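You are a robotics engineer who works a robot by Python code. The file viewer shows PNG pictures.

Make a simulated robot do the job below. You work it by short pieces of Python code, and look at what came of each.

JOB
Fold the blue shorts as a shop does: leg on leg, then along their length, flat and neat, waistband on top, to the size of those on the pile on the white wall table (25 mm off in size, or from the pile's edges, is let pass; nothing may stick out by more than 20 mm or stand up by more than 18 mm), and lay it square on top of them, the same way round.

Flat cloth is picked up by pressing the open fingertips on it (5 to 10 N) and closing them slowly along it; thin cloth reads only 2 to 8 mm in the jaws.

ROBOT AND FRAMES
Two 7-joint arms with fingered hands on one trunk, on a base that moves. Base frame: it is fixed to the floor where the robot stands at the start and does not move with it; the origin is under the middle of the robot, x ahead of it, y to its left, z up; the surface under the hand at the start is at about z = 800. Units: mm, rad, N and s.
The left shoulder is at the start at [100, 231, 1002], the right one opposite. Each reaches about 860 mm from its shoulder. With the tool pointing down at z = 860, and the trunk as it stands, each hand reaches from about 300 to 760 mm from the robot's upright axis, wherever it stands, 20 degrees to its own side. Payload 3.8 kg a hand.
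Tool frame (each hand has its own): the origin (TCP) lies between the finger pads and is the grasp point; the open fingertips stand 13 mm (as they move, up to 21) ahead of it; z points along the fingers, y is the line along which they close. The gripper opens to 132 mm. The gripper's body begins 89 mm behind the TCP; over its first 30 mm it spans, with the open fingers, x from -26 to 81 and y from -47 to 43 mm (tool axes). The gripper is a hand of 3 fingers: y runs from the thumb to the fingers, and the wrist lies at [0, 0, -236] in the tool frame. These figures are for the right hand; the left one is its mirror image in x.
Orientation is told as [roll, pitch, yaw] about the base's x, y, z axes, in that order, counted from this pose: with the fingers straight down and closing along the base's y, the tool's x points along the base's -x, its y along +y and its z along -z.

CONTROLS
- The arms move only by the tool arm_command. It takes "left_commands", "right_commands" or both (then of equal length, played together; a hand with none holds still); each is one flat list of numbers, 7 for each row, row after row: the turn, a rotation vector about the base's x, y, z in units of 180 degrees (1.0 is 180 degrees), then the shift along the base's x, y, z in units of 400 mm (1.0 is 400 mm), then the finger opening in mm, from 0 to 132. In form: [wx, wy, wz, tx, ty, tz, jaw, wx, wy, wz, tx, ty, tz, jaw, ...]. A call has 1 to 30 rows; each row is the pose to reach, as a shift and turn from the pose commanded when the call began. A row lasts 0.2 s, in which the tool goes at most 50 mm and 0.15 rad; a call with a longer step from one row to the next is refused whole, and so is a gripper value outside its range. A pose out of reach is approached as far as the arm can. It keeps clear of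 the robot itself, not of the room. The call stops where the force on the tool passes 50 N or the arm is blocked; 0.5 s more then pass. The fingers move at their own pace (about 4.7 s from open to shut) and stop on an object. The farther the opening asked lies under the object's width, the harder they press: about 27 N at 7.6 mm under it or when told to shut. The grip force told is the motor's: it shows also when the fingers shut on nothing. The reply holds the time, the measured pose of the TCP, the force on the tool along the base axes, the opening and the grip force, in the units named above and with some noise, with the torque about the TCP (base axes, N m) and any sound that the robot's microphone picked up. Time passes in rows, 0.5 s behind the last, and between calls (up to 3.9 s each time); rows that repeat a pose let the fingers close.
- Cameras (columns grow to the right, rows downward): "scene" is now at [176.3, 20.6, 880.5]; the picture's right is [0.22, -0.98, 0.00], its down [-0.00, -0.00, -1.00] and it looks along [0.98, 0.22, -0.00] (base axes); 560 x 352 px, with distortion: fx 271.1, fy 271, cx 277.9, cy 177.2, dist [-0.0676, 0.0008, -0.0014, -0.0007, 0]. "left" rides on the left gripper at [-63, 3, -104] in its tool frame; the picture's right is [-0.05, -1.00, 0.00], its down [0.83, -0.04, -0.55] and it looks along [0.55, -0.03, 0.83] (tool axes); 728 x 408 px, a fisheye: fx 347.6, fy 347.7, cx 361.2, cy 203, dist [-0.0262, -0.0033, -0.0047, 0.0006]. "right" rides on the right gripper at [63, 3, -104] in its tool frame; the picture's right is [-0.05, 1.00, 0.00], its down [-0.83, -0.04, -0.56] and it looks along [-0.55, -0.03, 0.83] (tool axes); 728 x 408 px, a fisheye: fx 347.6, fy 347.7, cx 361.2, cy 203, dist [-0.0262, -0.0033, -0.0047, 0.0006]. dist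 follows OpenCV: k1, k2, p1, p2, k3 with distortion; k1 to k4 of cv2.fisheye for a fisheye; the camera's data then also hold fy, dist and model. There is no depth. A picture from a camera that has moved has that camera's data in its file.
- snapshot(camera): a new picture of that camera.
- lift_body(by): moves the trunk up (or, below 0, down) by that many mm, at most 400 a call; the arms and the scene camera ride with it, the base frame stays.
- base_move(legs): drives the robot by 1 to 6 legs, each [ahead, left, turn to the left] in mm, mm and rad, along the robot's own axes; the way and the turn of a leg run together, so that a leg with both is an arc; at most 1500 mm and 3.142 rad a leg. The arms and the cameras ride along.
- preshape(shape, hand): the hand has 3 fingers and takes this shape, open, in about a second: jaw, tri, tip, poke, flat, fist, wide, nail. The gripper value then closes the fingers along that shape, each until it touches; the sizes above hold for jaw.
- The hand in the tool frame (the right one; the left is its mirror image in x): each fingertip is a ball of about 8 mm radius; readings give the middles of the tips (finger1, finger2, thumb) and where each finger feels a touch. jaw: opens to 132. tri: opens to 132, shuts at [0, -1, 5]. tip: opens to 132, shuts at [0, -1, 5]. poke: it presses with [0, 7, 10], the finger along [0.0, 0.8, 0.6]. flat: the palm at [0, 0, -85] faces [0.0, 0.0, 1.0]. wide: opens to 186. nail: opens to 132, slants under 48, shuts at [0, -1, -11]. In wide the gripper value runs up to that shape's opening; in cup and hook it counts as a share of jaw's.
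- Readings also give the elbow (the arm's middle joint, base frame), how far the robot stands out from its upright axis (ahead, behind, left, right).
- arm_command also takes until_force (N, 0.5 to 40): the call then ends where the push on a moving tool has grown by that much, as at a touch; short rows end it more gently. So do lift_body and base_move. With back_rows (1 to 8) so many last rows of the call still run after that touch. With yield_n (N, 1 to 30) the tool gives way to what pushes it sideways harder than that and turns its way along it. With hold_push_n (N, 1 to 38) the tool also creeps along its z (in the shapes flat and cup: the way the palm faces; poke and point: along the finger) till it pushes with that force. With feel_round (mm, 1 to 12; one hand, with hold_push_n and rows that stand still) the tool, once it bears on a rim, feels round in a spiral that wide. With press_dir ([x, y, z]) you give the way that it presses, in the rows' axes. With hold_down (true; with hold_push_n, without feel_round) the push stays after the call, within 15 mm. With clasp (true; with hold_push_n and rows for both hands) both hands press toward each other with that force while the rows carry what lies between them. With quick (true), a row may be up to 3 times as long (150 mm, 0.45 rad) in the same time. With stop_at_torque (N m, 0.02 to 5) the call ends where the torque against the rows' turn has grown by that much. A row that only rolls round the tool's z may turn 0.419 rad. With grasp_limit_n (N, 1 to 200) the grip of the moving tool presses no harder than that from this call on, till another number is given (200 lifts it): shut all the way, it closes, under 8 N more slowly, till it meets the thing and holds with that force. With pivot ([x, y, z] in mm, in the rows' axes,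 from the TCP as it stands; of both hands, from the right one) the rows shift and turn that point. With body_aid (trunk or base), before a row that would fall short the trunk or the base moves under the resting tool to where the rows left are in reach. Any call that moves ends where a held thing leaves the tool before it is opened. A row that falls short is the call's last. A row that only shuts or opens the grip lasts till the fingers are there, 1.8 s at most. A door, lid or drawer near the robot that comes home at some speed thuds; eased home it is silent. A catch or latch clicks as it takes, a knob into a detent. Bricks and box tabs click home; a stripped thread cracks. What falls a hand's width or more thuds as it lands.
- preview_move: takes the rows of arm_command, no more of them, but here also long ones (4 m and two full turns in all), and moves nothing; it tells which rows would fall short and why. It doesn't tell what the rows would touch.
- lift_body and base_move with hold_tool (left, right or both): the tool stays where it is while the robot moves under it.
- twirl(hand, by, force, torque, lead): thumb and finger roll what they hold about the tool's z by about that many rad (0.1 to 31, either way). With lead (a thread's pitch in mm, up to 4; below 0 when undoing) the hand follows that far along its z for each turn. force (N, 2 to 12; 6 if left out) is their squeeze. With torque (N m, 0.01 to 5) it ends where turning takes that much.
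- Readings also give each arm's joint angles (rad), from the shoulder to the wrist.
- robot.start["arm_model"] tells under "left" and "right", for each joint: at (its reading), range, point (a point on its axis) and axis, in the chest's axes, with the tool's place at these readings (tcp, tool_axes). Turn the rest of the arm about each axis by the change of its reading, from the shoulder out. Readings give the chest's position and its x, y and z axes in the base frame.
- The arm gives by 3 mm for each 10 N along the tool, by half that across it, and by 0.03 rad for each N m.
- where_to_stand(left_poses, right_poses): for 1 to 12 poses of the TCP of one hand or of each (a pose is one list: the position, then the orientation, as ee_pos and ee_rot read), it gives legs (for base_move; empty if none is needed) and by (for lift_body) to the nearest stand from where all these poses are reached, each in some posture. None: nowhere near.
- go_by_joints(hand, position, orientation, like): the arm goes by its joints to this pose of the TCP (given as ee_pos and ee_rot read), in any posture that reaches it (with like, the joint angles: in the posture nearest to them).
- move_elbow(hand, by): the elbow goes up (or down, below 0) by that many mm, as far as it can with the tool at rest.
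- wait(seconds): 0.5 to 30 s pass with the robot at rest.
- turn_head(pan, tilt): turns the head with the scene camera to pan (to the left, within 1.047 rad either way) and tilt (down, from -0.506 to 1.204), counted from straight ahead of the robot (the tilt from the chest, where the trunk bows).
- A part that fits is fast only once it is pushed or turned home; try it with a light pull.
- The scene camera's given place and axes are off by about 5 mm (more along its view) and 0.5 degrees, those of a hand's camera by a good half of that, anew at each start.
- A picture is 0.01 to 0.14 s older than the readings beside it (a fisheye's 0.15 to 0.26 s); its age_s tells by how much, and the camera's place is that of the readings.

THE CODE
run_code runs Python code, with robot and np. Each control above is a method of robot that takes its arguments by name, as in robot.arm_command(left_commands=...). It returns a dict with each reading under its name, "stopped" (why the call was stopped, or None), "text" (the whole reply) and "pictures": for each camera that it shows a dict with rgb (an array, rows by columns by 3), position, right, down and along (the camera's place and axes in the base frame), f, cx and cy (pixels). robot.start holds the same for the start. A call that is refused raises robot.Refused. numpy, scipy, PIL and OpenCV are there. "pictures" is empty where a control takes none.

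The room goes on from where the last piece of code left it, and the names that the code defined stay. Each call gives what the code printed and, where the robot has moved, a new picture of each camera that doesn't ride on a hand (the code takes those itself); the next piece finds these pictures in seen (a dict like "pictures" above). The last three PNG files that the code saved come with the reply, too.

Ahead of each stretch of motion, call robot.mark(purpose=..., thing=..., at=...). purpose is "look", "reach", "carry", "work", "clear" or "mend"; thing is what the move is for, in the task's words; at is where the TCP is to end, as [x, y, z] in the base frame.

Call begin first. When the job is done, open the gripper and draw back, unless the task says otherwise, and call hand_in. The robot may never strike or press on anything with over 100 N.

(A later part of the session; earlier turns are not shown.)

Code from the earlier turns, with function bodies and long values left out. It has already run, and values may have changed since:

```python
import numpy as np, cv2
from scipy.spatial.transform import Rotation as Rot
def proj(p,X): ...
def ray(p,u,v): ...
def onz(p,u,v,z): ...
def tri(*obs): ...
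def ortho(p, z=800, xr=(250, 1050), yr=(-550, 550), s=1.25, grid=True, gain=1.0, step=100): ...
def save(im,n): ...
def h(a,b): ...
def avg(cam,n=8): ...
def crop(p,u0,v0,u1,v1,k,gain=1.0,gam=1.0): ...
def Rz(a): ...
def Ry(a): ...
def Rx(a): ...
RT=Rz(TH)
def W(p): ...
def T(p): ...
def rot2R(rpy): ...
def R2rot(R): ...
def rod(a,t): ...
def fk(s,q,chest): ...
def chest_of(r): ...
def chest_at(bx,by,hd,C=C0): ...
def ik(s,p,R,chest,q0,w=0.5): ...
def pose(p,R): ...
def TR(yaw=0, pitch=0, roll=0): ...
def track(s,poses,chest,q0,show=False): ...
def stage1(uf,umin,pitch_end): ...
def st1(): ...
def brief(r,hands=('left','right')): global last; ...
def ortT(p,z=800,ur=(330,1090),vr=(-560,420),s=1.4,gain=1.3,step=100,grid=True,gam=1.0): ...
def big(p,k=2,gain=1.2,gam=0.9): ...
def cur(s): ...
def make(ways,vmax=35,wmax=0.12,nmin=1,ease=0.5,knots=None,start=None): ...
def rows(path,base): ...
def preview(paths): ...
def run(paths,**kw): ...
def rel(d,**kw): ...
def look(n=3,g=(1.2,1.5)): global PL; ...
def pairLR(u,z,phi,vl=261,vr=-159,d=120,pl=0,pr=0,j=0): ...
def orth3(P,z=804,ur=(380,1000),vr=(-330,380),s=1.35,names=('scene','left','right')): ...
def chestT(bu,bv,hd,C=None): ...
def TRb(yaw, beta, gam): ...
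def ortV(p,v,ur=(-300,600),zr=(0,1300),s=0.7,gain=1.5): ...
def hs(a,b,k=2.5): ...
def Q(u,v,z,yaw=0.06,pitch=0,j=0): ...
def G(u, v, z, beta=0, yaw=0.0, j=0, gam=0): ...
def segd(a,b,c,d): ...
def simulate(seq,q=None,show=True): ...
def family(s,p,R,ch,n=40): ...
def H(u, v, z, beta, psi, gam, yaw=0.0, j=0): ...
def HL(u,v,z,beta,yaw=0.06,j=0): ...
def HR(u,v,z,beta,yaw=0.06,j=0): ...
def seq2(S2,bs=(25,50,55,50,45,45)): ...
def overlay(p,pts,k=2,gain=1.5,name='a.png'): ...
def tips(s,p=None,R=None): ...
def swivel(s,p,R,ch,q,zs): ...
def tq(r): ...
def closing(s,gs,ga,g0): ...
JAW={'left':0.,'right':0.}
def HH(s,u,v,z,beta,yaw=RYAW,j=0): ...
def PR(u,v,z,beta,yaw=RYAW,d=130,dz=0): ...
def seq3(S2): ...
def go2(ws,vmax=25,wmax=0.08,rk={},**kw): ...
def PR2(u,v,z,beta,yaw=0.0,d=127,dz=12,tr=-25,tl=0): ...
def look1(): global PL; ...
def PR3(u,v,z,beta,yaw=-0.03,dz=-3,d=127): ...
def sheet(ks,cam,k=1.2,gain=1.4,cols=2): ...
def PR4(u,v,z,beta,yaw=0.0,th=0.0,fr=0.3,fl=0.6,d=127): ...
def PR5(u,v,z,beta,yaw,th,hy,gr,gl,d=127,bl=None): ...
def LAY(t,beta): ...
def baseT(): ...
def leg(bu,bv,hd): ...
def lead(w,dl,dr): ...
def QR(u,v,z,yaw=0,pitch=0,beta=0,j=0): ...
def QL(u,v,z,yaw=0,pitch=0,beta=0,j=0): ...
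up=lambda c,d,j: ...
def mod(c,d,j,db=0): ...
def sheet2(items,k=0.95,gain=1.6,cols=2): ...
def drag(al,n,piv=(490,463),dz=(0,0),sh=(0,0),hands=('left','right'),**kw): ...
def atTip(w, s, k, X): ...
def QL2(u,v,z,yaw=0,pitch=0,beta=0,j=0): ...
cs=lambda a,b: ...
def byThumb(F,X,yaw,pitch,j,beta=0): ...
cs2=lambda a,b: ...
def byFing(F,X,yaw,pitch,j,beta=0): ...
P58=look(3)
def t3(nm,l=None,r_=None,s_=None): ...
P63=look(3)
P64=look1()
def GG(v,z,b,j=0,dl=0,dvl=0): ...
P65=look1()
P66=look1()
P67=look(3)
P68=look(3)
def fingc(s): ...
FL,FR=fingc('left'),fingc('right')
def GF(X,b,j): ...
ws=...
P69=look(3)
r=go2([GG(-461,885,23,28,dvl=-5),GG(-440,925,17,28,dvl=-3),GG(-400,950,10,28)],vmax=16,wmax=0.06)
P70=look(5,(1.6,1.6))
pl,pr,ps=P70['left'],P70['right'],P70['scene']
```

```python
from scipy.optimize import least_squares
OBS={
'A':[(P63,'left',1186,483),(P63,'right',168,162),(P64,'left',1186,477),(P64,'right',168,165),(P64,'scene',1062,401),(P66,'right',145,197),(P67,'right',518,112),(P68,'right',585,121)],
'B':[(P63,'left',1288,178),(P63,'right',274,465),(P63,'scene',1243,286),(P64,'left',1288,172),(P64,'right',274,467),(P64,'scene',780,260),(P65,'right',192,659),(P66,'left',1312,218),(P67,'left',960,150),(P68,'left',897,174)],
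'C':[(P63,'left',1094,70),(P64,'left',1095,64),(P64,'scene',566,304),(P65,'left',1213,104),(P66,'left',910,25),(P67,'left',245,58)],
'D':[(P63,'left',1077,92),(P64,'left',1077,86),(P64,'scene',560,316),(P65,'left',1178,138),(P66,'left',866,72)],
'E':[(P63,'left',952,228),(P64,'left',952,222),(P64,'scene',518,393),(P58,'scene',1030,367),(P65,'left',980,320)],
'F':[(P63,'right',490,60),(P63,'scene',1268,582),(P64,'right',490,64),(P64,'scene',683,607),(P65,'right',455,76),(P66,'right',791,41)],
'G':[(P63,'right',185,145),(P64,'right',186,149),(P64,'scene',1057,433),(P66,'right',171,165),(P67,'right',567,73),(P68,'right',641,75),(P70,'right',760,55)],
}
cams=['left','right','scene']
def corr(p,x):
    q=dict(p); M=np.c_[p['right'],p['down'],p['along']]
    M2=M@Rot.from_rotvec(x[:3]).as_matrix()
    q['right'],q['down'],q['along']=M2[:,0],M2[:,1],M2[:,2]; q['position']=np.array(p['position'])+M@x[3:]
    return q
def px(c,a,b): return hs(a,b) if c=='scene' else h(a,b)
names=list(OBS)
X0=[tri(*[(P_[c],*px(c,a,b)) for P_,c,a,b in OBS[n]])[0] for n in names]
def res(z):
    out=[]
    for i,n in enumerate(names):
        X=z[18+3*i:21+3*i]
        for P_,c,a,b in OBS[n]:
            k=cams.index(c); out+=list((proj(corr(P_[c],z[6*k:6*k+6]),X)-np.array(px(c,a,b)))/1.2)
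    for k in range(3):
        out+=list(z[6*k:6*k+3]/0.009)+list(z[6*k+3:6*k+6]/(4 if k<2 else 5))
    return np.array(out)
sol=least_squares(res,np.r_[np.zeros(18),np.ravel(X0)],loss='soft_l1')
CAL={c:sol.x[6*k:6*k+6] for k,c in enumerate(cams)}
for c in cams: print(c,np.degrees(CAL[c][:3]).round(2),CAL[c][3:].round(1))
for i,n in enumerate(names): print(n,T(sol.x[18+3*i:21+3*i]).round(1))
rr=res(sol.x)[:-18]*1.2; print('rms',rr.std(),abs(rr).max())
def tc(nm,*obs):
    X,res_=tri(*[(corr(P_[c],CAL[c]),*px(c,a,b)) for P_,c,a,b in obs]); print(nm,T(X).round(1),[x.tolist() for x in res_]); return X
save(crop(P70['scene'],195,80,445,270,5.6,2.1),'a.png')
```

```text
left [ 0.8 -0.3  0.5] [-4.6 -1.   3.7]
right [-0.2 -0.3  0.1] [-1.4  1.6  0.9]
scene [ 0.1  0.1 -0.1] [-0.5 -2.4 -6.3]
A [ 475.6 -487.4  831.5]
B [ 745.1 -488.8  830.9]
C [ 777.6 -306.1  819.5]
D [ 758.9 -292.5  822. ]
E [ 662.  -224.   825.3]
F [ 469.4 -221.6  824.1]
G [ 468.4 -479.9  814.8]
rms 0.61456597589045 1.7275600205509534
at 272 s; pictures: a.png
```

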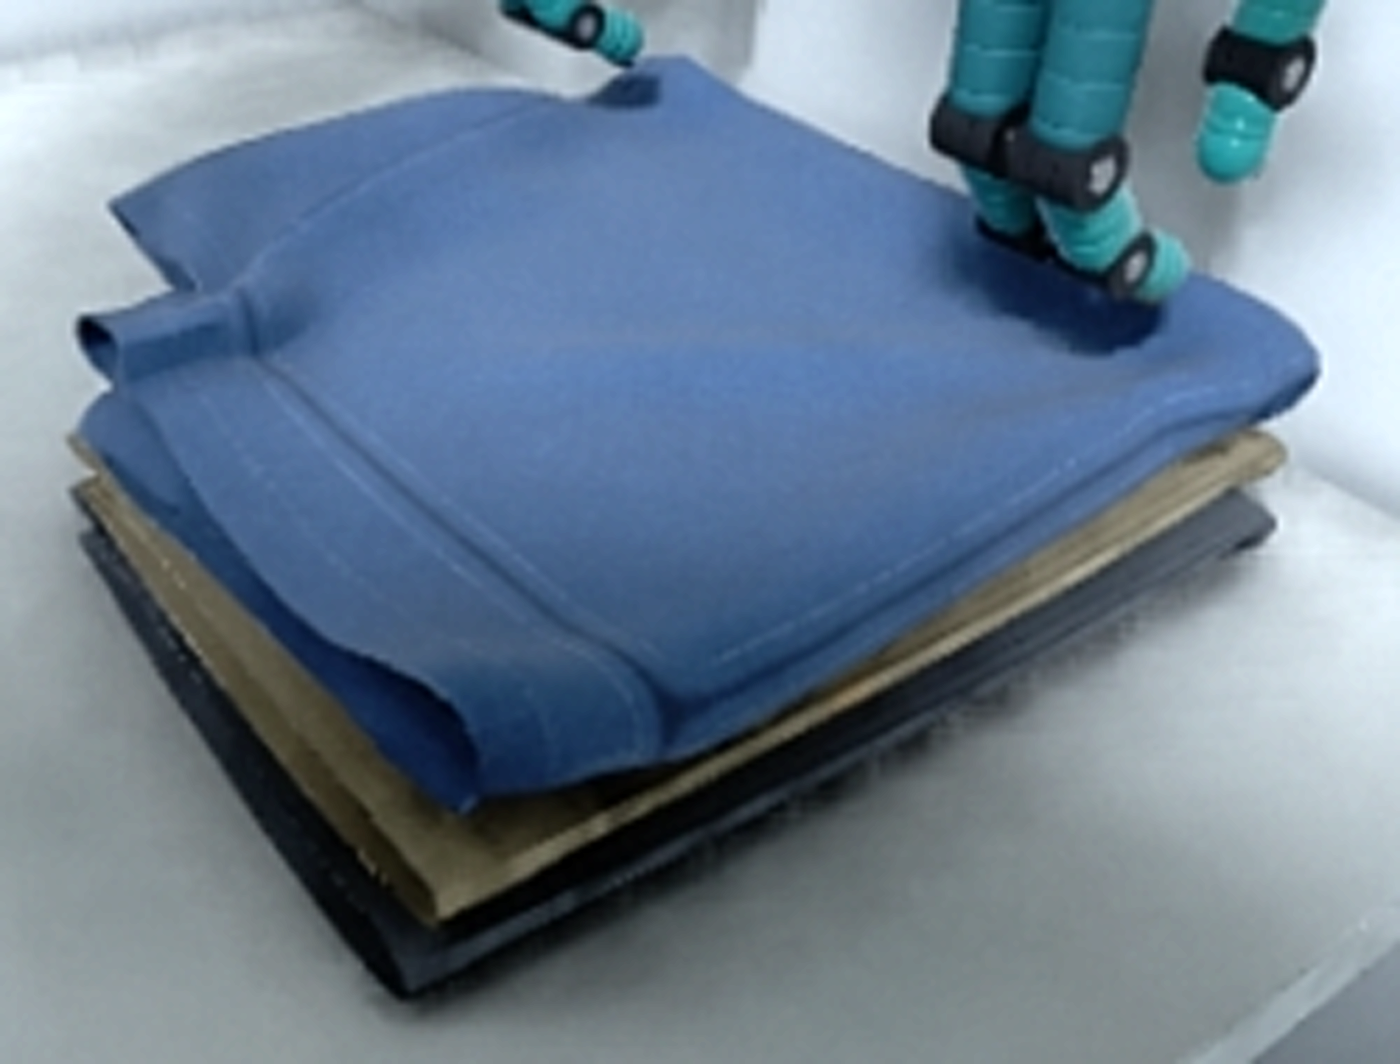

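```python
tc('fold far',(P70,'left',790,172),(P70,'right',724,748),(P70,'scene',791,226))
tc('fold near',(P70,'left',727,782),(P70,'right',676,125),(P70,'scene',1075,358))
tc('fold near RS',(P70,'right',676,125),(P70,'scene',1075,358))
tc('far hump top',(P70,'right',1366,712),(P70,'scene',526,341))
tc('far hump root',(P70,'right',1368,685),(P70,'scene',540,372))
tc('far hump band line',(P70,'right',1282,730),(P70,'scene',586,333),(P70,'left',72,612))
tc('band root',(P70,'right',1298,688),(P70,'scene',596,358))
tc('hem corner',(P70,'left',20,168),(P70,'scene',537,292))
tc('leg notch top',(P70,'left',600,112),(P70,'right',810,772),(P70,'scene',715,240))
cs,cl,cr=[corr(P70[c],CAL[c]) for c in ['scene','left','right']]
def onplane(p,uv,ax,val):
    d=T0(ray(p,*uv)); o=T0(p['position']); return (o+d*(val-o[ax])/d[ax]).round(1)
T0=lambda x: RT.T@np.array(x,float)
for nm,pt in [('loop top',(660,497)),('loop top2',(683,510)),('loop bottom',(697,561)),('band edge mid',(610,460))]:
    print(nm,[onplane(cs,hs(*pt),1,v).tolist() for v in (-225,-232,-240)])
save(ortT(cl,842,(420,820),(-550,-150),2.2,1.7,50),'b.png')
save(ortT(cr,846,(420,820),(-550,-150),2.2,1.7,50),'c.png')
```

```text
fold far [ 740.6 -488.7  860.5] [[7.8, 6.2], [-1.0, -1.6], [-2.6, 0.5]]
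fold near [ 477.7 -483.9  859.5] [[1.6, 0.5], [-0.1, -4.5], [-2.0, -0.0]]
fold near RS [ 477.7 -484.9  859.8] [[-2.3, -4.2], [-1.6, -0.4]]
far hump top [ 638.9 -228.5  864.3] [[-0.4, 6.6], [1.6, 3.5]]
far hump root [ 631.8 -230.3  852. ] [[-0.1, 1.5], [0.4, 0.8]]
far hump band line [ 652.3 -267.5  857.2] [[-3.1, -1.4], [-0.1, 0.8], [-2.7, 3.8]]
band root [ 636.5 -265.8  849.7] [[0.0, -0.4], [-0.1, -0.2]]
hem corner [ 775.9 -290.2  831.6] [[-10.8, -1.2], [3.7, 2.0]]
leg notch top [ 760.8 -443.5  852.5] [[-6.0, -9.5], [4.8, 1.8], [4.1, -0.3]]
loop top [[492.0, -225.0, 864.8], [504.6, -232.0, 852.8], [519.1, -240.0, 839.0]]
loop top2 [[474.8, -225.0, 870.7], [486.2, -232.0, 859.1], [499.3, -240.0, 845.7]]
loop bottom [[465.0, -225.0, 852.4], [475.8, -232.0, 839.4], [488.1, -240.0, 824.7]]
band edge mid [[536.9, -225.0, 854.7], [552.7, -232.0, 841.9], [570.8, -240.0, 827.3]]
at 272 s; pictures: b.png, c.png
```

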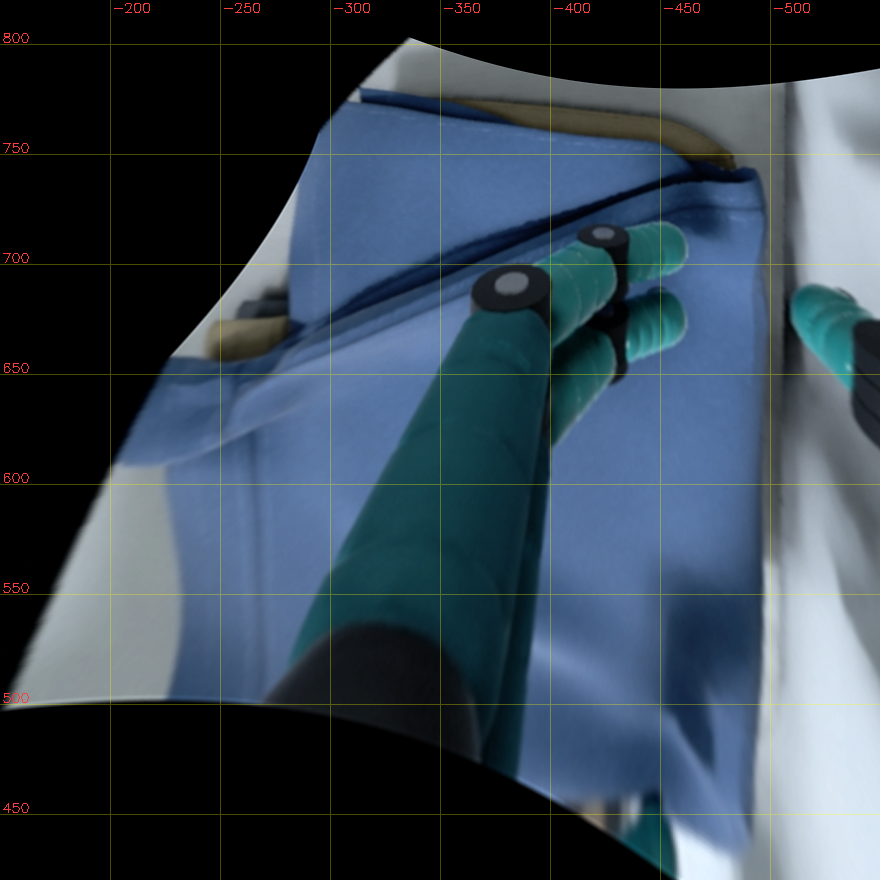

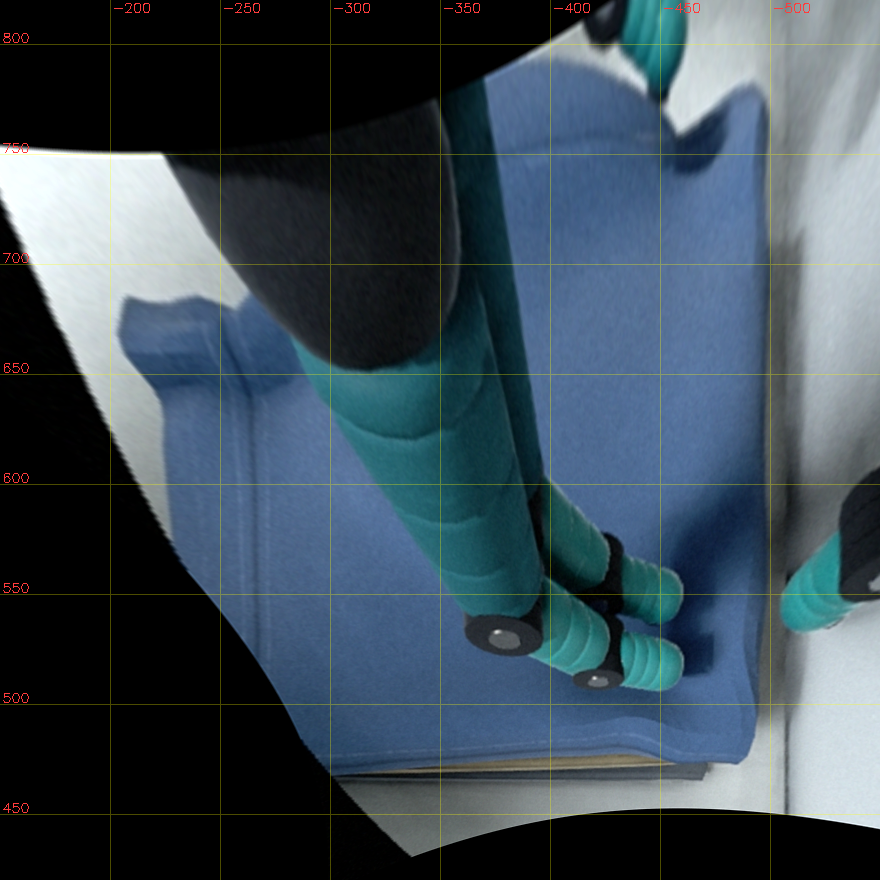

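```python
for nm,p,pt in [('L',cl,(848,100)),('L2',cl,(830,300)),('R',cr,(608,60)),('R2',cr,(622,180))]:
    print(nm,T(onz(p,*h(*pt),801)).round())
print(T(onz(cs,*hs(1200,468),801)).round(),T(onz(cs,*hs(1100,415),801)).round())
S1=tuple(baseT())
print(simulate([(S1,G(724,-480,885,27,0),G(495,-478,885,27,0)),(S1,G(724,-481,856,27,0),G(495,-479,856,27,0)),(S1,G(724,-440,910,20,0),G(495,-440,910,20,0)),
 (S1,QL(645,-246,880,0,0,0),QR(488,-244,880,0,0,0)),(S1,QL(645,-246,850,0,0,0),QR(488,-244,850,0,0,0))]))
print(simulate([(S1,G(724,-440,910,20,0),G(495,-440,910,20,0)),
 (S1,G(645,-246,880,0,0),G(488,-244,880,0,0)),(S1,G(645,-246,850,0,0),G(488,-244,850,0,0))]))
```

```text
L [ 751. -535.  801.]
L2 [ 682. -535.  801.]
R [ 470. -535.  801.]
R2 [ 511. -535.  801.]
[ 408. -545.  801.] [ 475. -547.  801.]
[171.93, 4.09, -0.92] [ 495. -478.  885.] err 0 0 L [1.6, 0.6, -1.4, 0.8, -1.4, 1.0, -0.2] R [2.1, 0.3, -2.1, 1.3, -1.5, 1.0, 2.0] elbR [ 249. -381. 1266.] elbL [ 637.  -90. 1142.] dd 219
[171.93, 4.09, -0.92] [ 495. -479.  856.] err 0 0 L [1.5, 0.6, -1.3, 0.7, -1.4, 0.9, -0.3] R [2.1, 0.3, -2.2, 1.3, -1.5, 1.0, 2.0] elbR [ 256. -380. 1245.] elbL [ 629.  -96. 1125.] dd 217
[171.93, 4.09, -0.92] [ 495. -440.  910.] err 0 0 L [1.6, 0.7, -1.4, 0.9, -1.4, 1.1, -0.2] R [2.2, 0.4, -2.1, 1.4, -1.3, 1.1, 2.0] elbR [ 239. -385. 1284.] elbL [ 654.  -71. 1168.] dd 223
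[171.93, 4.09, -0.92] [ 488. -244.  880.] err 0 0 L [1.6, 1.1, -1.5, 1.7, -1.5, 1.3, -1.3] R [2.0, 0.3, -1.8, 1.6, -1.3, 1.1, 0.6] elbR [ 256. -380. 1247.] elbL [ 703.   37. 1193.] dd 157
[171.93, 4.09, -0.92] [ 488. -244.  850.] err 0 0 L [1.5, 1.1, -1.5, 1.7, -1.6, 1.3, -1.3] R [2.0, 0.3, -1.8, 1.5, -1.3, 1.1, 0.6] elbR [ 261. -378. 1228.] elbL [ 702.   33. 1178.] dd 157
{'e': np.float64(0.0004257122782997672), 'ev': np.float64(-390.9107365638398), 'q6': np.float64(1.0894582685824912), 'dd': np.float64(157.1241411440241)}
[171.93, 4.09, -0.92] [ 495. -440.  910.] err 0 0 L [1.6, 0.7, -1.4, 0.9, -1.4, 1.1, -0.2] R [2.2, 0.4, -2.1, 1.4, -1.3, 1.1, 2.0] elbR [ 239. -385. 1284.] elbL [ 654.  -71. 1168.] dd 223
[171.93, 4.09, -0.92] [ 488. -244.  880.] err 0 0 L [1.6, 1.1, -1.5, 1.7, -1.5, 1.3, 0.3] R [2.1, 0.3, -1.9, 1.6, -1.2, 1.0, 2.2] elbR [ 261. -365. 1270.] elbL [ 702.   35. 1202.] dd 157
[171.93, 4.09, -0.92] [ 488. -244.  850.] err 0 0 L [1.6, 1.1, -1.6, 1.7, -1.6, 1.2, 0.3] R [2.1, 0.3, -1.9, 1.5, -1.2, 1.0, 2.2] elbR [ 268. -363. 1251.] elbL [ 701.   30. 1187.] dd 157
{'e': np.float64(0.0007088126983619984), 'ev': np.float64(-384.54702122550196), 'q6': np.float64(1.0810714437035658), 'dd': np.float64(157.0538503550743)}
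at 272 s; pictures: none, as the robot has not moved
```

```python
robot.mark(purpose="work",thing="fold of the blue shorts (press its corners flat)",at=W([494,-481,856]).tolist())
JAW['left']=JAW['right']=27
ws=[(G(721,-468,896,25,0,10),G(500,-465,896,25,0,10)),(G(724,-480,886,27,0,0),G(494,-478,886,27,0,0)),(G(724,-483,868,27,0,0),G(494,-481,868,27,0,0))]
r=go2(ws,vmax=7,wmax=0.04,rk=dict(grasp_limit_n=6)); tq(r)
P71=look1()
```

```text
t 274.2 stopped None
  left T [ 724.3 -482.8  868. ] z_ax [0.0, -0.45, -0.89] y_ax [0.0, 0.89, -0.45] F [ 0.4  0.  -0.9] gap 0.0 grip 6.1 elb [ 627.5  -98.  1132.1]
     q [1.56, 0.59, -1.35, 0.7, -1.43, 0.94, -0.29] tips [[-11.0, 3.0, 5.5], [12.0, 4.3, 4.5], [0.0, -5.2, 3.3]]
  right T [ 493.7 -481.2  868.4] z_ax [0.0, -0.45, -0.89] y_ax [-0.0, 0.89, -0.45] F [ 0.  -0.6 -0.2] gap 0.0 grip 6.2 elb [ 249.5 -380.1 1252.9]
     q [2.08, 0.32, -2.15, 1.28, -1.47, 1.02, 2.02] tips [[12.0, 2.1, 5.1], [-12.2, 2.2, 6.0], [0.2, -5.2, 2.9]]
  base T [171.9   4.1] -0.915 chest [ 173.6    6.7 1167. ] pitch 0.215 out [750.0, 280.0, 370.0, 310.0] trunk [-462.0, 20.0]
   ["left joints allow a turn about the tool's z of: [2.618, -3.316]", "right joints allow a turn about the tool's z of: [1.047, -4.887]"]
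left tool F [-0.4  0.4  0.8] tool M (Ncm) [6.6 7.  5.4] tip bottoms z [853.8, 854.0, 859.4]
right tool F [-0.  -0.5  0.5] tool M (Ncm) [-2.   0.7  1.9] tip bottoms z [854.9, 854.1, 860.2]
at 275 s; pictures: scene, a.png, b.png, c.png
```

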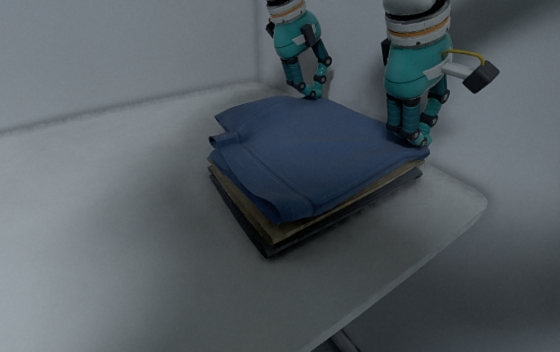

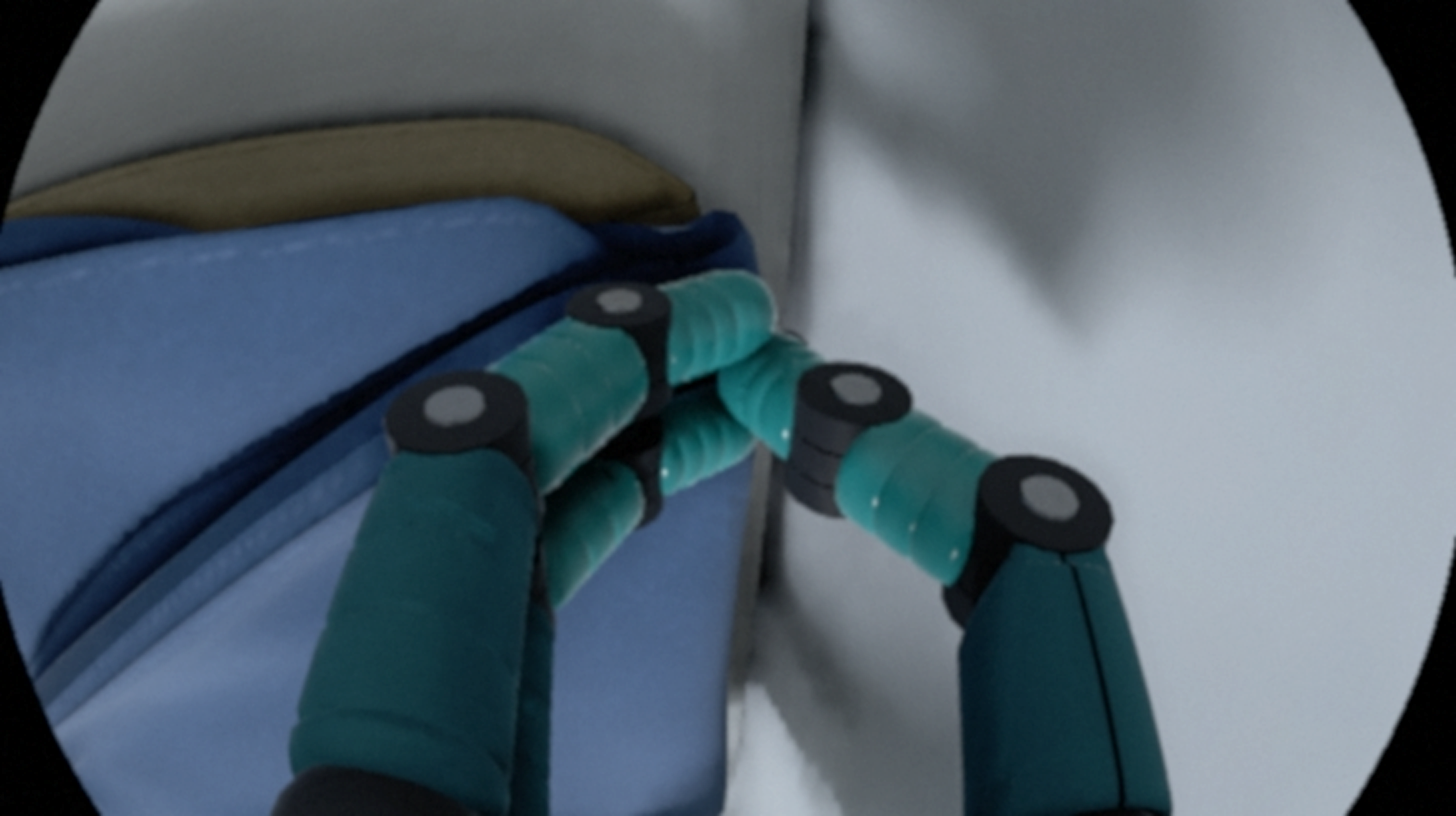

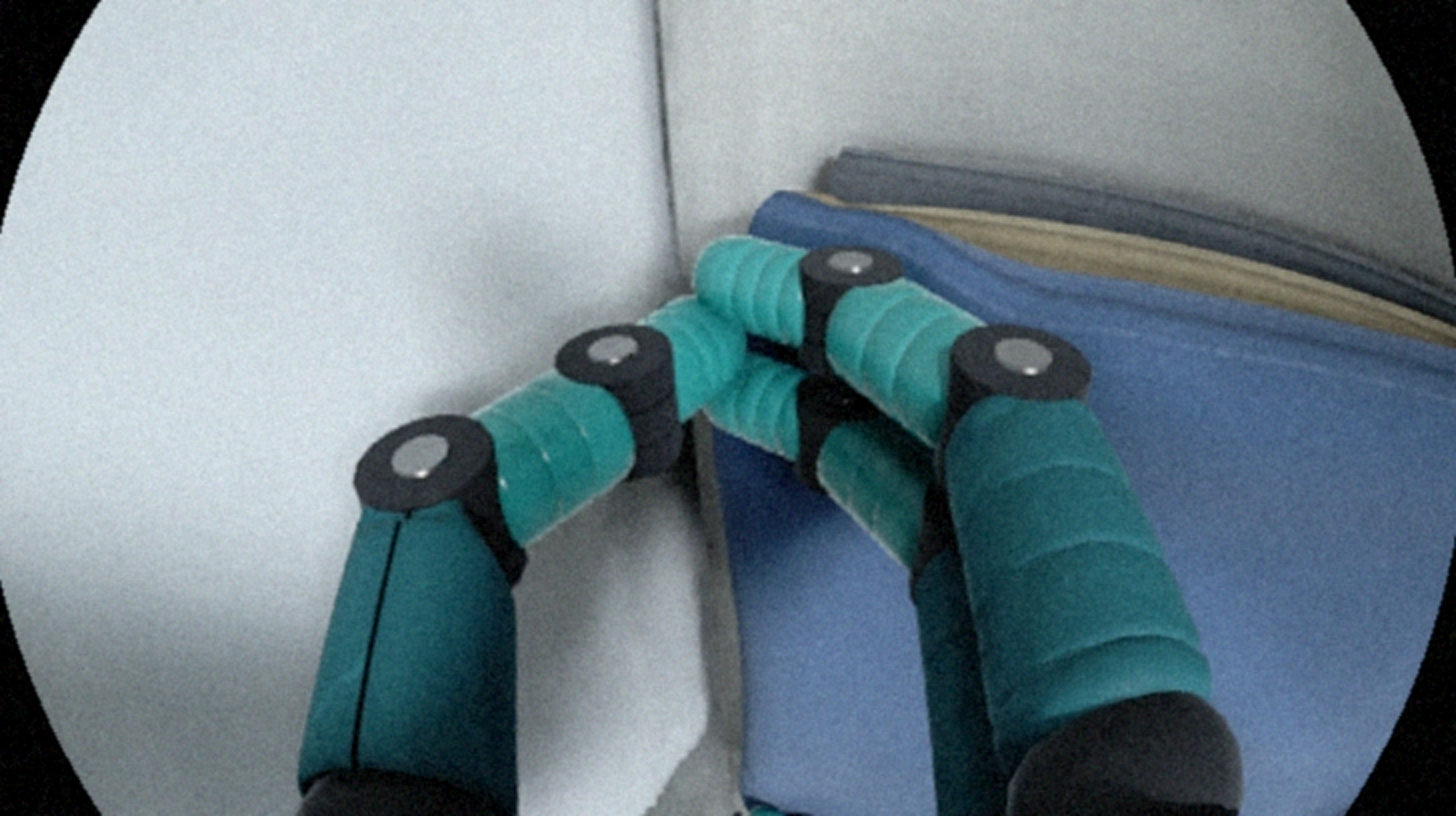

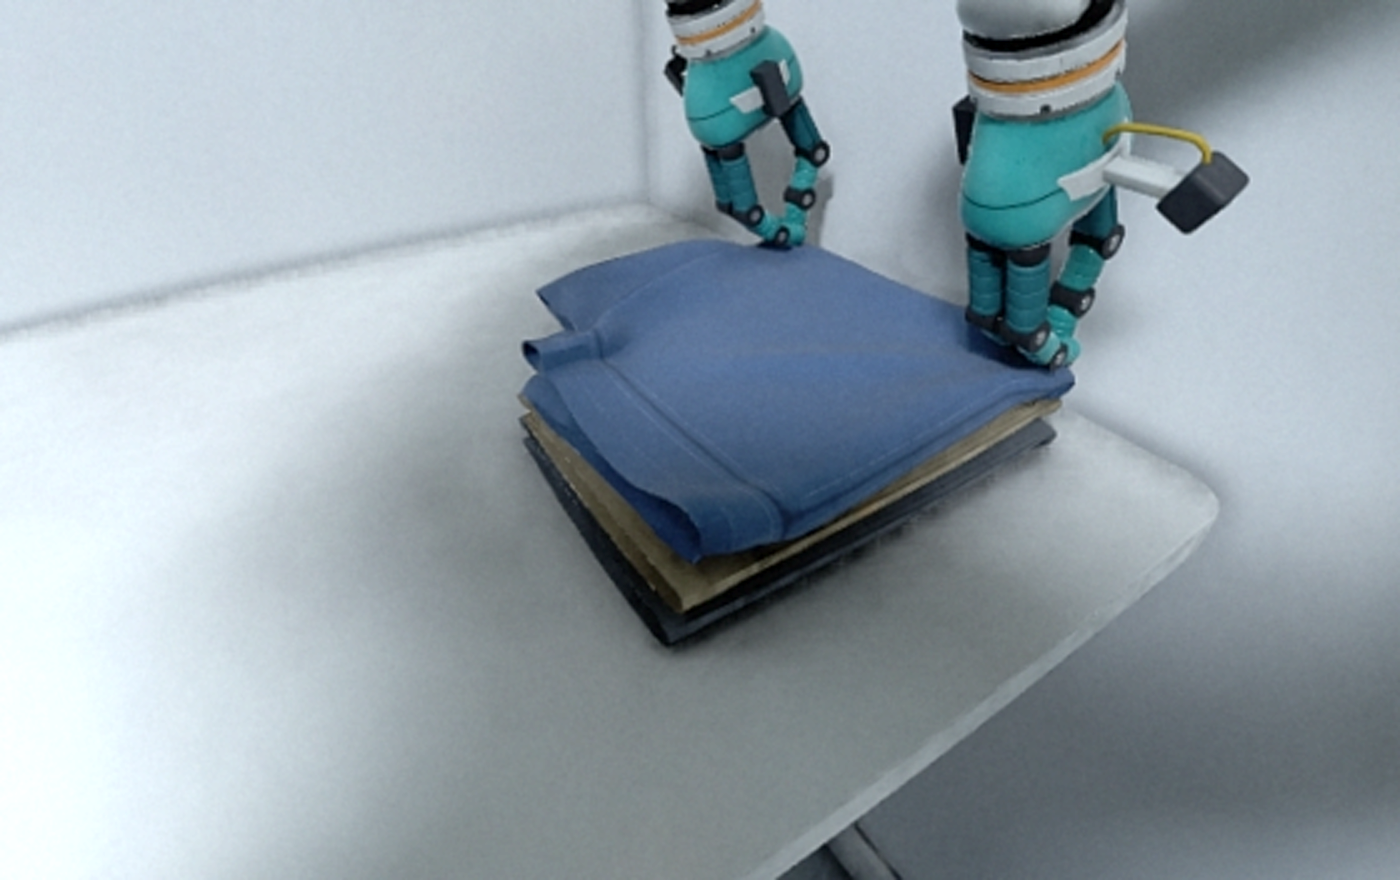

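```python
l=[(0,1,-3,0),(0,2,-6,0),(0,2,-7,0),(0,2,-7,0),(0,2,-7,0),(0,2,-7,0),(0,2,-7,0)]
r=rel({'left':l,'right':l},hold_push_n=12,press_dir=[0,0,-1]); tq(r)
Pp=robot.snapshot(camera='scene')['pictures']['scene']
robot.mark(purpose="reach",thing="waistband ends of the blue shorts",at=W([488,-244,885]).tolist())
ws=[(G(724,-478,890,27,0,0),G(494,-476,890,27,0,0)),(G(712,-420,925,18,0,0),G(494,-420,925,18,0,0)),(G(690,-340,930,6,0,0),G(492,-340,930,6,0,0))]
r=go2(ws,vmax=22,wmax=0.08); tq(r)
P72=look(5,(1.6,1.6))
save(np.vstack([crop(Pp,195,80,445,270,4,2.1)[:560],crop(P72['scene'],195,80,445,270,4,2.1)]),'c.png')
```

```text
t 279.3 stopped None
  left T [ 723.4 -480.1  849.8] z_ax [0.0, -0.45, -0.89] y_ax [0.0, 0.89, -0.45] F [-0.4  2.9 12.2] gap 0.0 grip 6.4 elb [ 623.4  -99.4 1121. ]
     q [1.53, 0.57, -1.35, 0.66, -1.43, 0.91, -0.31] tips [[-12.8, 0.9, 3.1], [12.8, 0.7, 3.3], [-0.7, -6.7, 2.9]]
  right T [ 493.2 -479.   852.2] z_ax [0.0, -0.46, -0.89] y_ax [-0.0, 0.89, -0.46] F [-0.5 -1.  10.2] gap 0.0 grip 6.1 elb [ 253.8 -378.4 1239.9]
     q [2.04, 0.29, -2.16, 1.25, -1.49, 1.01, 2.03] tips [[12.3, -0.8, 3.1], [-11.7, -1.5, 4.0], [0.5, -6.4, 4.4]]
  base T [171.8   4.1] -0.915 chest [ 171.7    8.4 1167.1] pitch 0.212 out [750.0, 280.0, 360.0, 310.0] trunk [-462.0, 20.0]
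   ['left_mean force: [-0.45, 2.57, 11.41]', 'right_mean force: [-0.88, -1.12, 9.58]', "left joints allow a turn about the tool's z of: [2.618, -3.316]", "right joints allow a turn about the tool's z of: [1.047, -4.887]"]
left tool F [  0.4  -3.  -12.2] tool M (Ncm) [-5.8 10.6  7. ] tip bottoms z [838.7, 838.5, 842.3]
right tool F [ 0.5 -5.6 -8.6] tool M (Ncm) [3.2 8.5 2.4] tip bottoms z [841.8, 841.3, 843.2]
t 283.2 stopped None
  left T [ 690.  -341.7  923.1] z_ax [0.0, -0.1, -0.99] y_ax [-0.0, 0.99, -0.1] F [ 0.8  0.3 -0.9] gap 0.0 grip 2.7 elb [ 680.7  -21.  1200.9]
     q [1.68, 0.94, -1.45, 1.32, -1.45, 1.31, 0.08] tips [[-12.8, 3.3, 5.0], [12.0, 3.8, 5.2], [-0.2, -4.9, 2.8]]
  right T [ 492.5 -340.7  925.3] z_ax [-0.0, -0.1, -1.0] y_ax [0.0, 1.0, -0.1] F [ 0.1 -0.3  0. ] gap 0.0 grip 3.0 elb [ 231.7 -385.6 1289. ]
     q [2.14, 0.41, -1.89, 1.45, -1.18, 1.12, 1.97] tips [[12.0, 2.9, 5.7], [-12.1, 2.9, 5.0], [-0.2, -6.5, 4.5]]
  base T [171.9   4.1] -0.915 chest [ 173.5    6.6 1167.1] pitch 0.215 out [640.0, 280.0, 460.0, 300.0] trunk [-462.0, 20.0]
   ["left joints allow a turn about the tool's z of: [2.967, -2.967]", "right joints allow a turn about the tool's z of: [1.571, -4.887]"]
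left tool F [-0.8  0.4  0.9] tool M (Ncm) [ 5.4 13.1  1.6] tip bottoms z [909.8, 909.5, 912.8]
right tool F [-0.1 -0.3  0. ] tool M (Ncm) [-3.2  1.7  0.8] tip bottoms z [911.3, 912.0, 913.5]
at 289 s; pictures: scene, a.png, b.png, c.png
```

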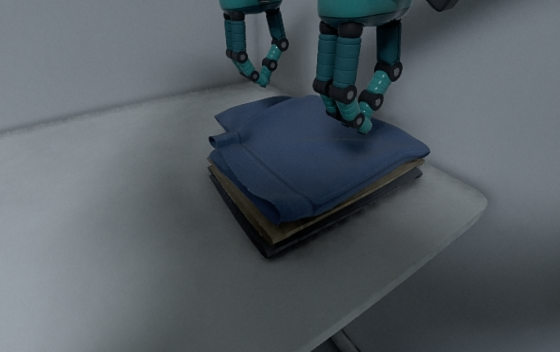

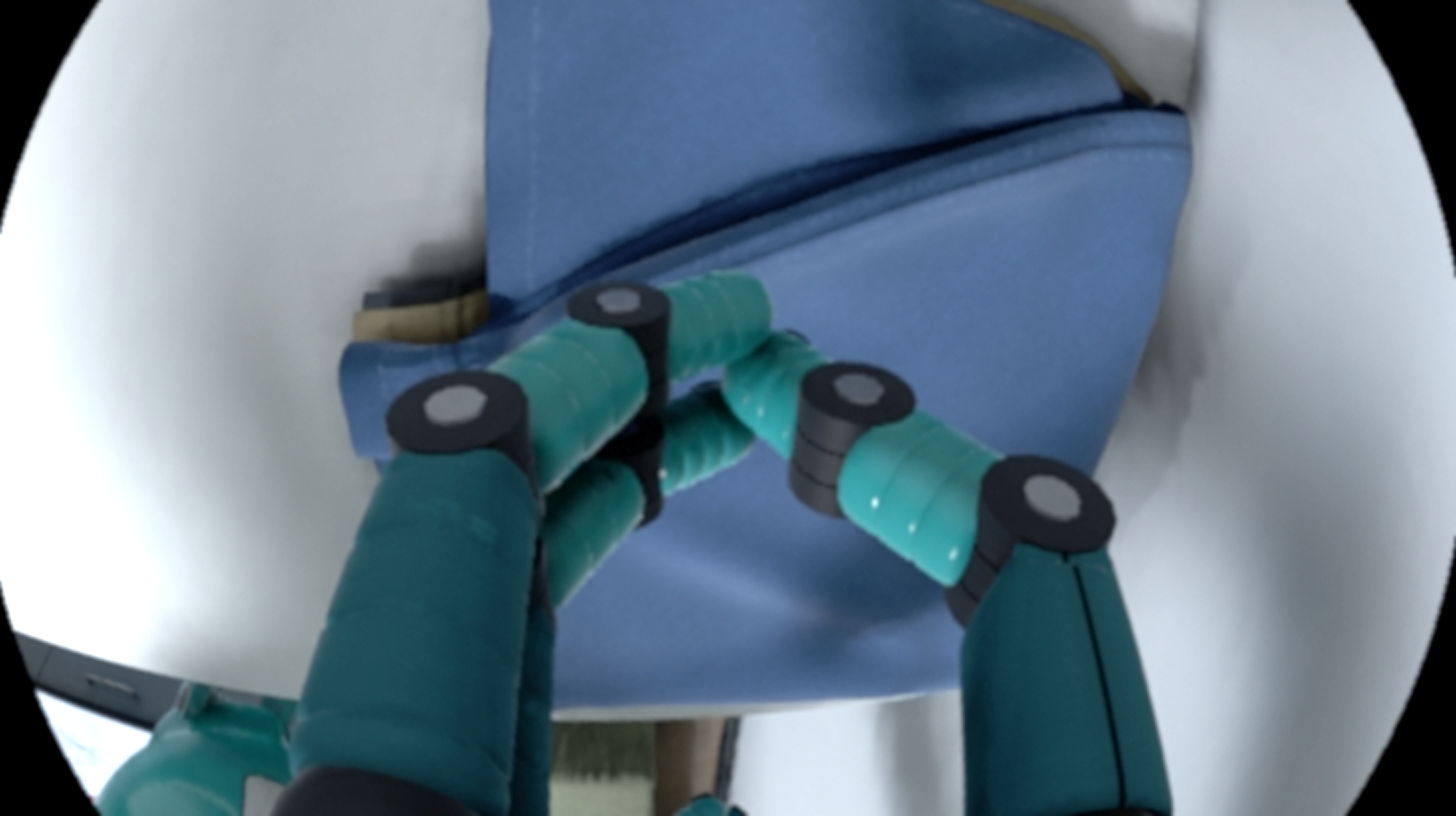

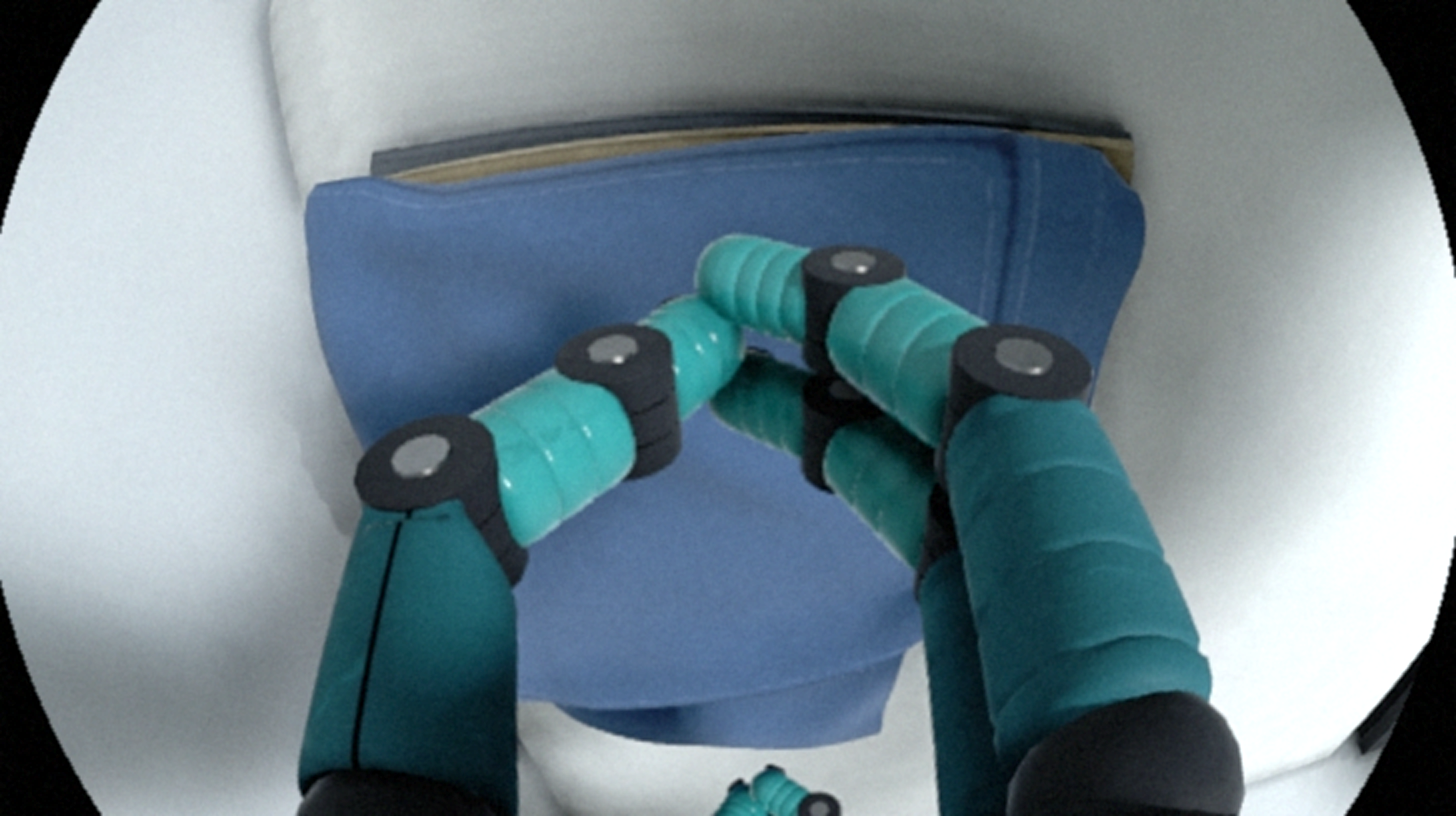

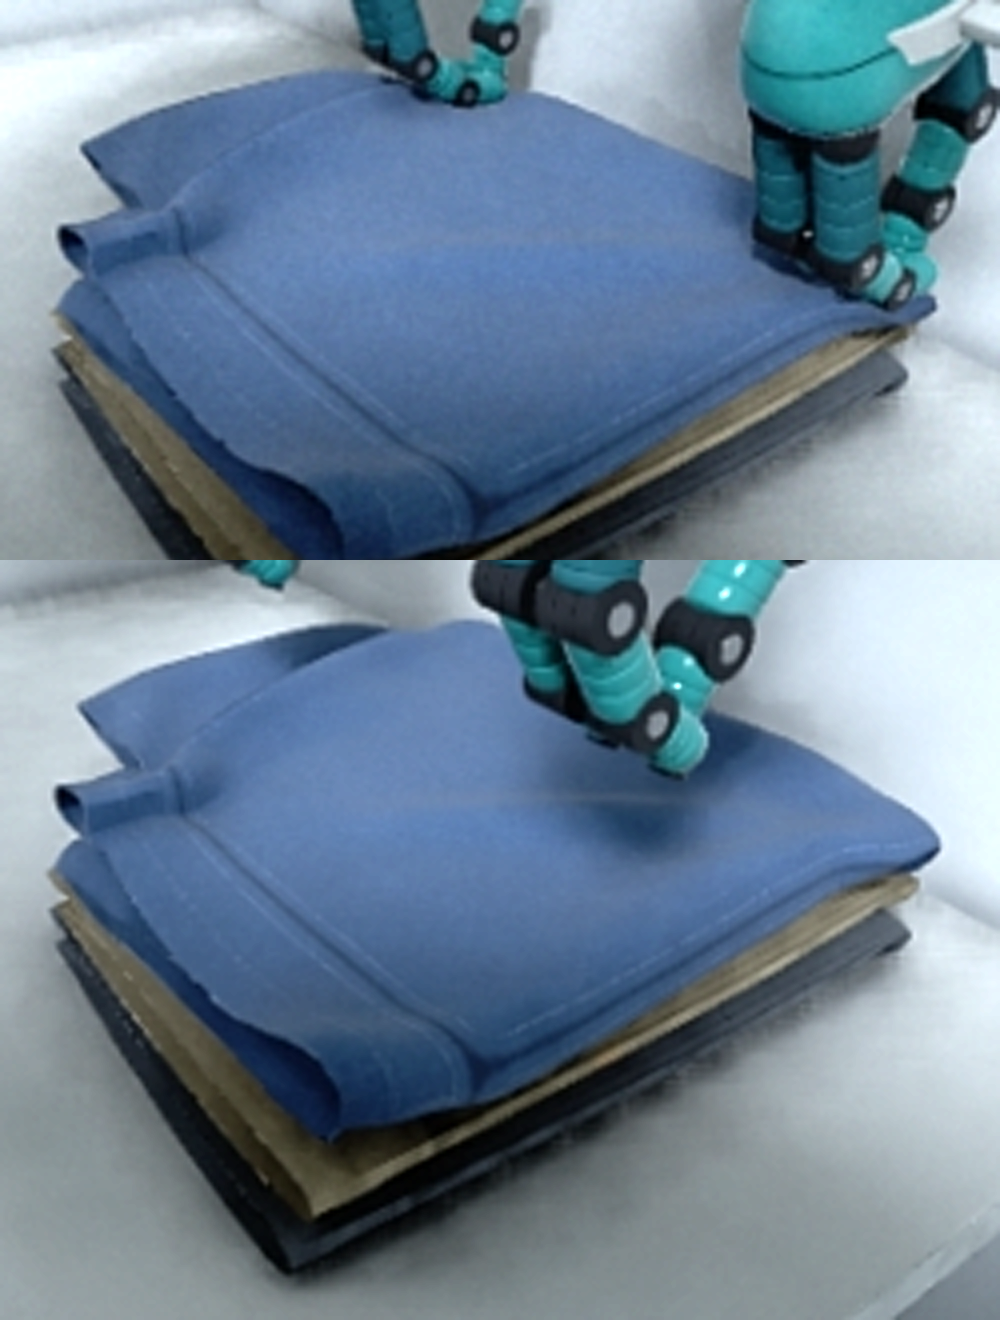

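```python
cs,cl,cr=[corr(P72[c],CAL[c]) for c in ['scene','left','right']]
def sil(p,cols,r0,r1):
    im=p['rgb'].astype(float); out=[]
    for c in cols:
        b=(im[r0:r1,c,2]-im[r0:r1,c,0])/(im[r0:r1,c].sum(-1)+1); g=(im[r0:r1,c,1]-im[r0:r1,c,2])
        m=(b>0.12)&(g<-3); i=np.argmax(m)
        out.append((c,r0+i-0.5))
    return out
for P_,nm in [(P70,'before'),(P72,'after')]:
    c_=corr(P_['scene'],CAL['scene'])
    print(nm,[onplane(c_,q,1,-481).round().astype(int)[[0,2]].tolist() for q in sil(c_,list(range(312,432,6)),85,160)])
tc('fold near',(P72,'right',312,192),(P72,'scene',1075,372))
tc('fold far',(P72,'left',1188,125),(P72,'scene',790,238))
tc('near band corner bottom',(P72,'right',1104,152),(P72,'scene',697,560))
tc('near loop top',(P72,'right',1144,220),(P72,'scene',668,500))
tc('near band line',(P72,'right',1010,140),(P72,'scene',783,530))
tc('far hump outer',(P72,'left',342,360),(P72,'scene',523,347))
tc('far hump top',(P72,'left',356,455),(P72,'scene',536,343))
tc('hem corner',(P72,'right',880,733),(P72,'scene',537,292))
save(crop(P72['scene'],195,80,445,270,5.6,2.1),'a.png')
save(ortT(cl,848,(420,820),(-550,-150),2.2,1.7,50),'b.png')
save(ortT(cr,848,(420,820),(-550,-150),2.2,1.7,50),'c.png')
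```

```text
before [[736, 865], [718, 868], [699, 865], [682, 862], [665, 864], [649, 863], [634, 862], [619, 862], [605, 863], [603, 909], [591, 912], [580, 915], [569, 918], [558, 921], [548, 924], [524, 875], [522, 903], [521, 931], [506, 916], [502, 930]]
after [[735, 855], [718, 870], [700, 873], [683, 870], [670, 892], [655, 896], [641, 900], [628, 903], [611, 890], [602, 905], [591, 912], [580, 915], [569, 918], [543, 864], [531, 864], [520, 864], [509, 862], [498, 860], [488, 858], [477, 856]]
fold near [ 470.3 -479.3  855.4] [[-0.1, -0.1], [-0.1, -0.0]]
fold far [ 740.3 -493.4  849.1] [[2.7, 1.9], [-0.8, 0.7]]
near band corner bottom [ 474.9 -235.1  836.2] [[2.9, 5.4], [2.9, 2.0]]
near loop top [ 488.2 -230.1  860.3] [[3.4, 6.7], [3.3, 2.6]]
near band line [ 469.4 -270.4  842.5] [[-0.4, -0.7], [-0.4, -0.2]]
far hump outer [ 661.  -232.5  855.1] [[-1.5, -0.3], [0.6, 0.1]]
far hump top [ 636.4 -233.9  867.6] [[-3.6, -0.8], [1.7, 0.2]]
hem corner [ 772.4 -281.6  840.5] [[-0.3, -1.4], [-0.5, -0.8]]
at 289 s; pictures: a.png, b.png, c.png
```

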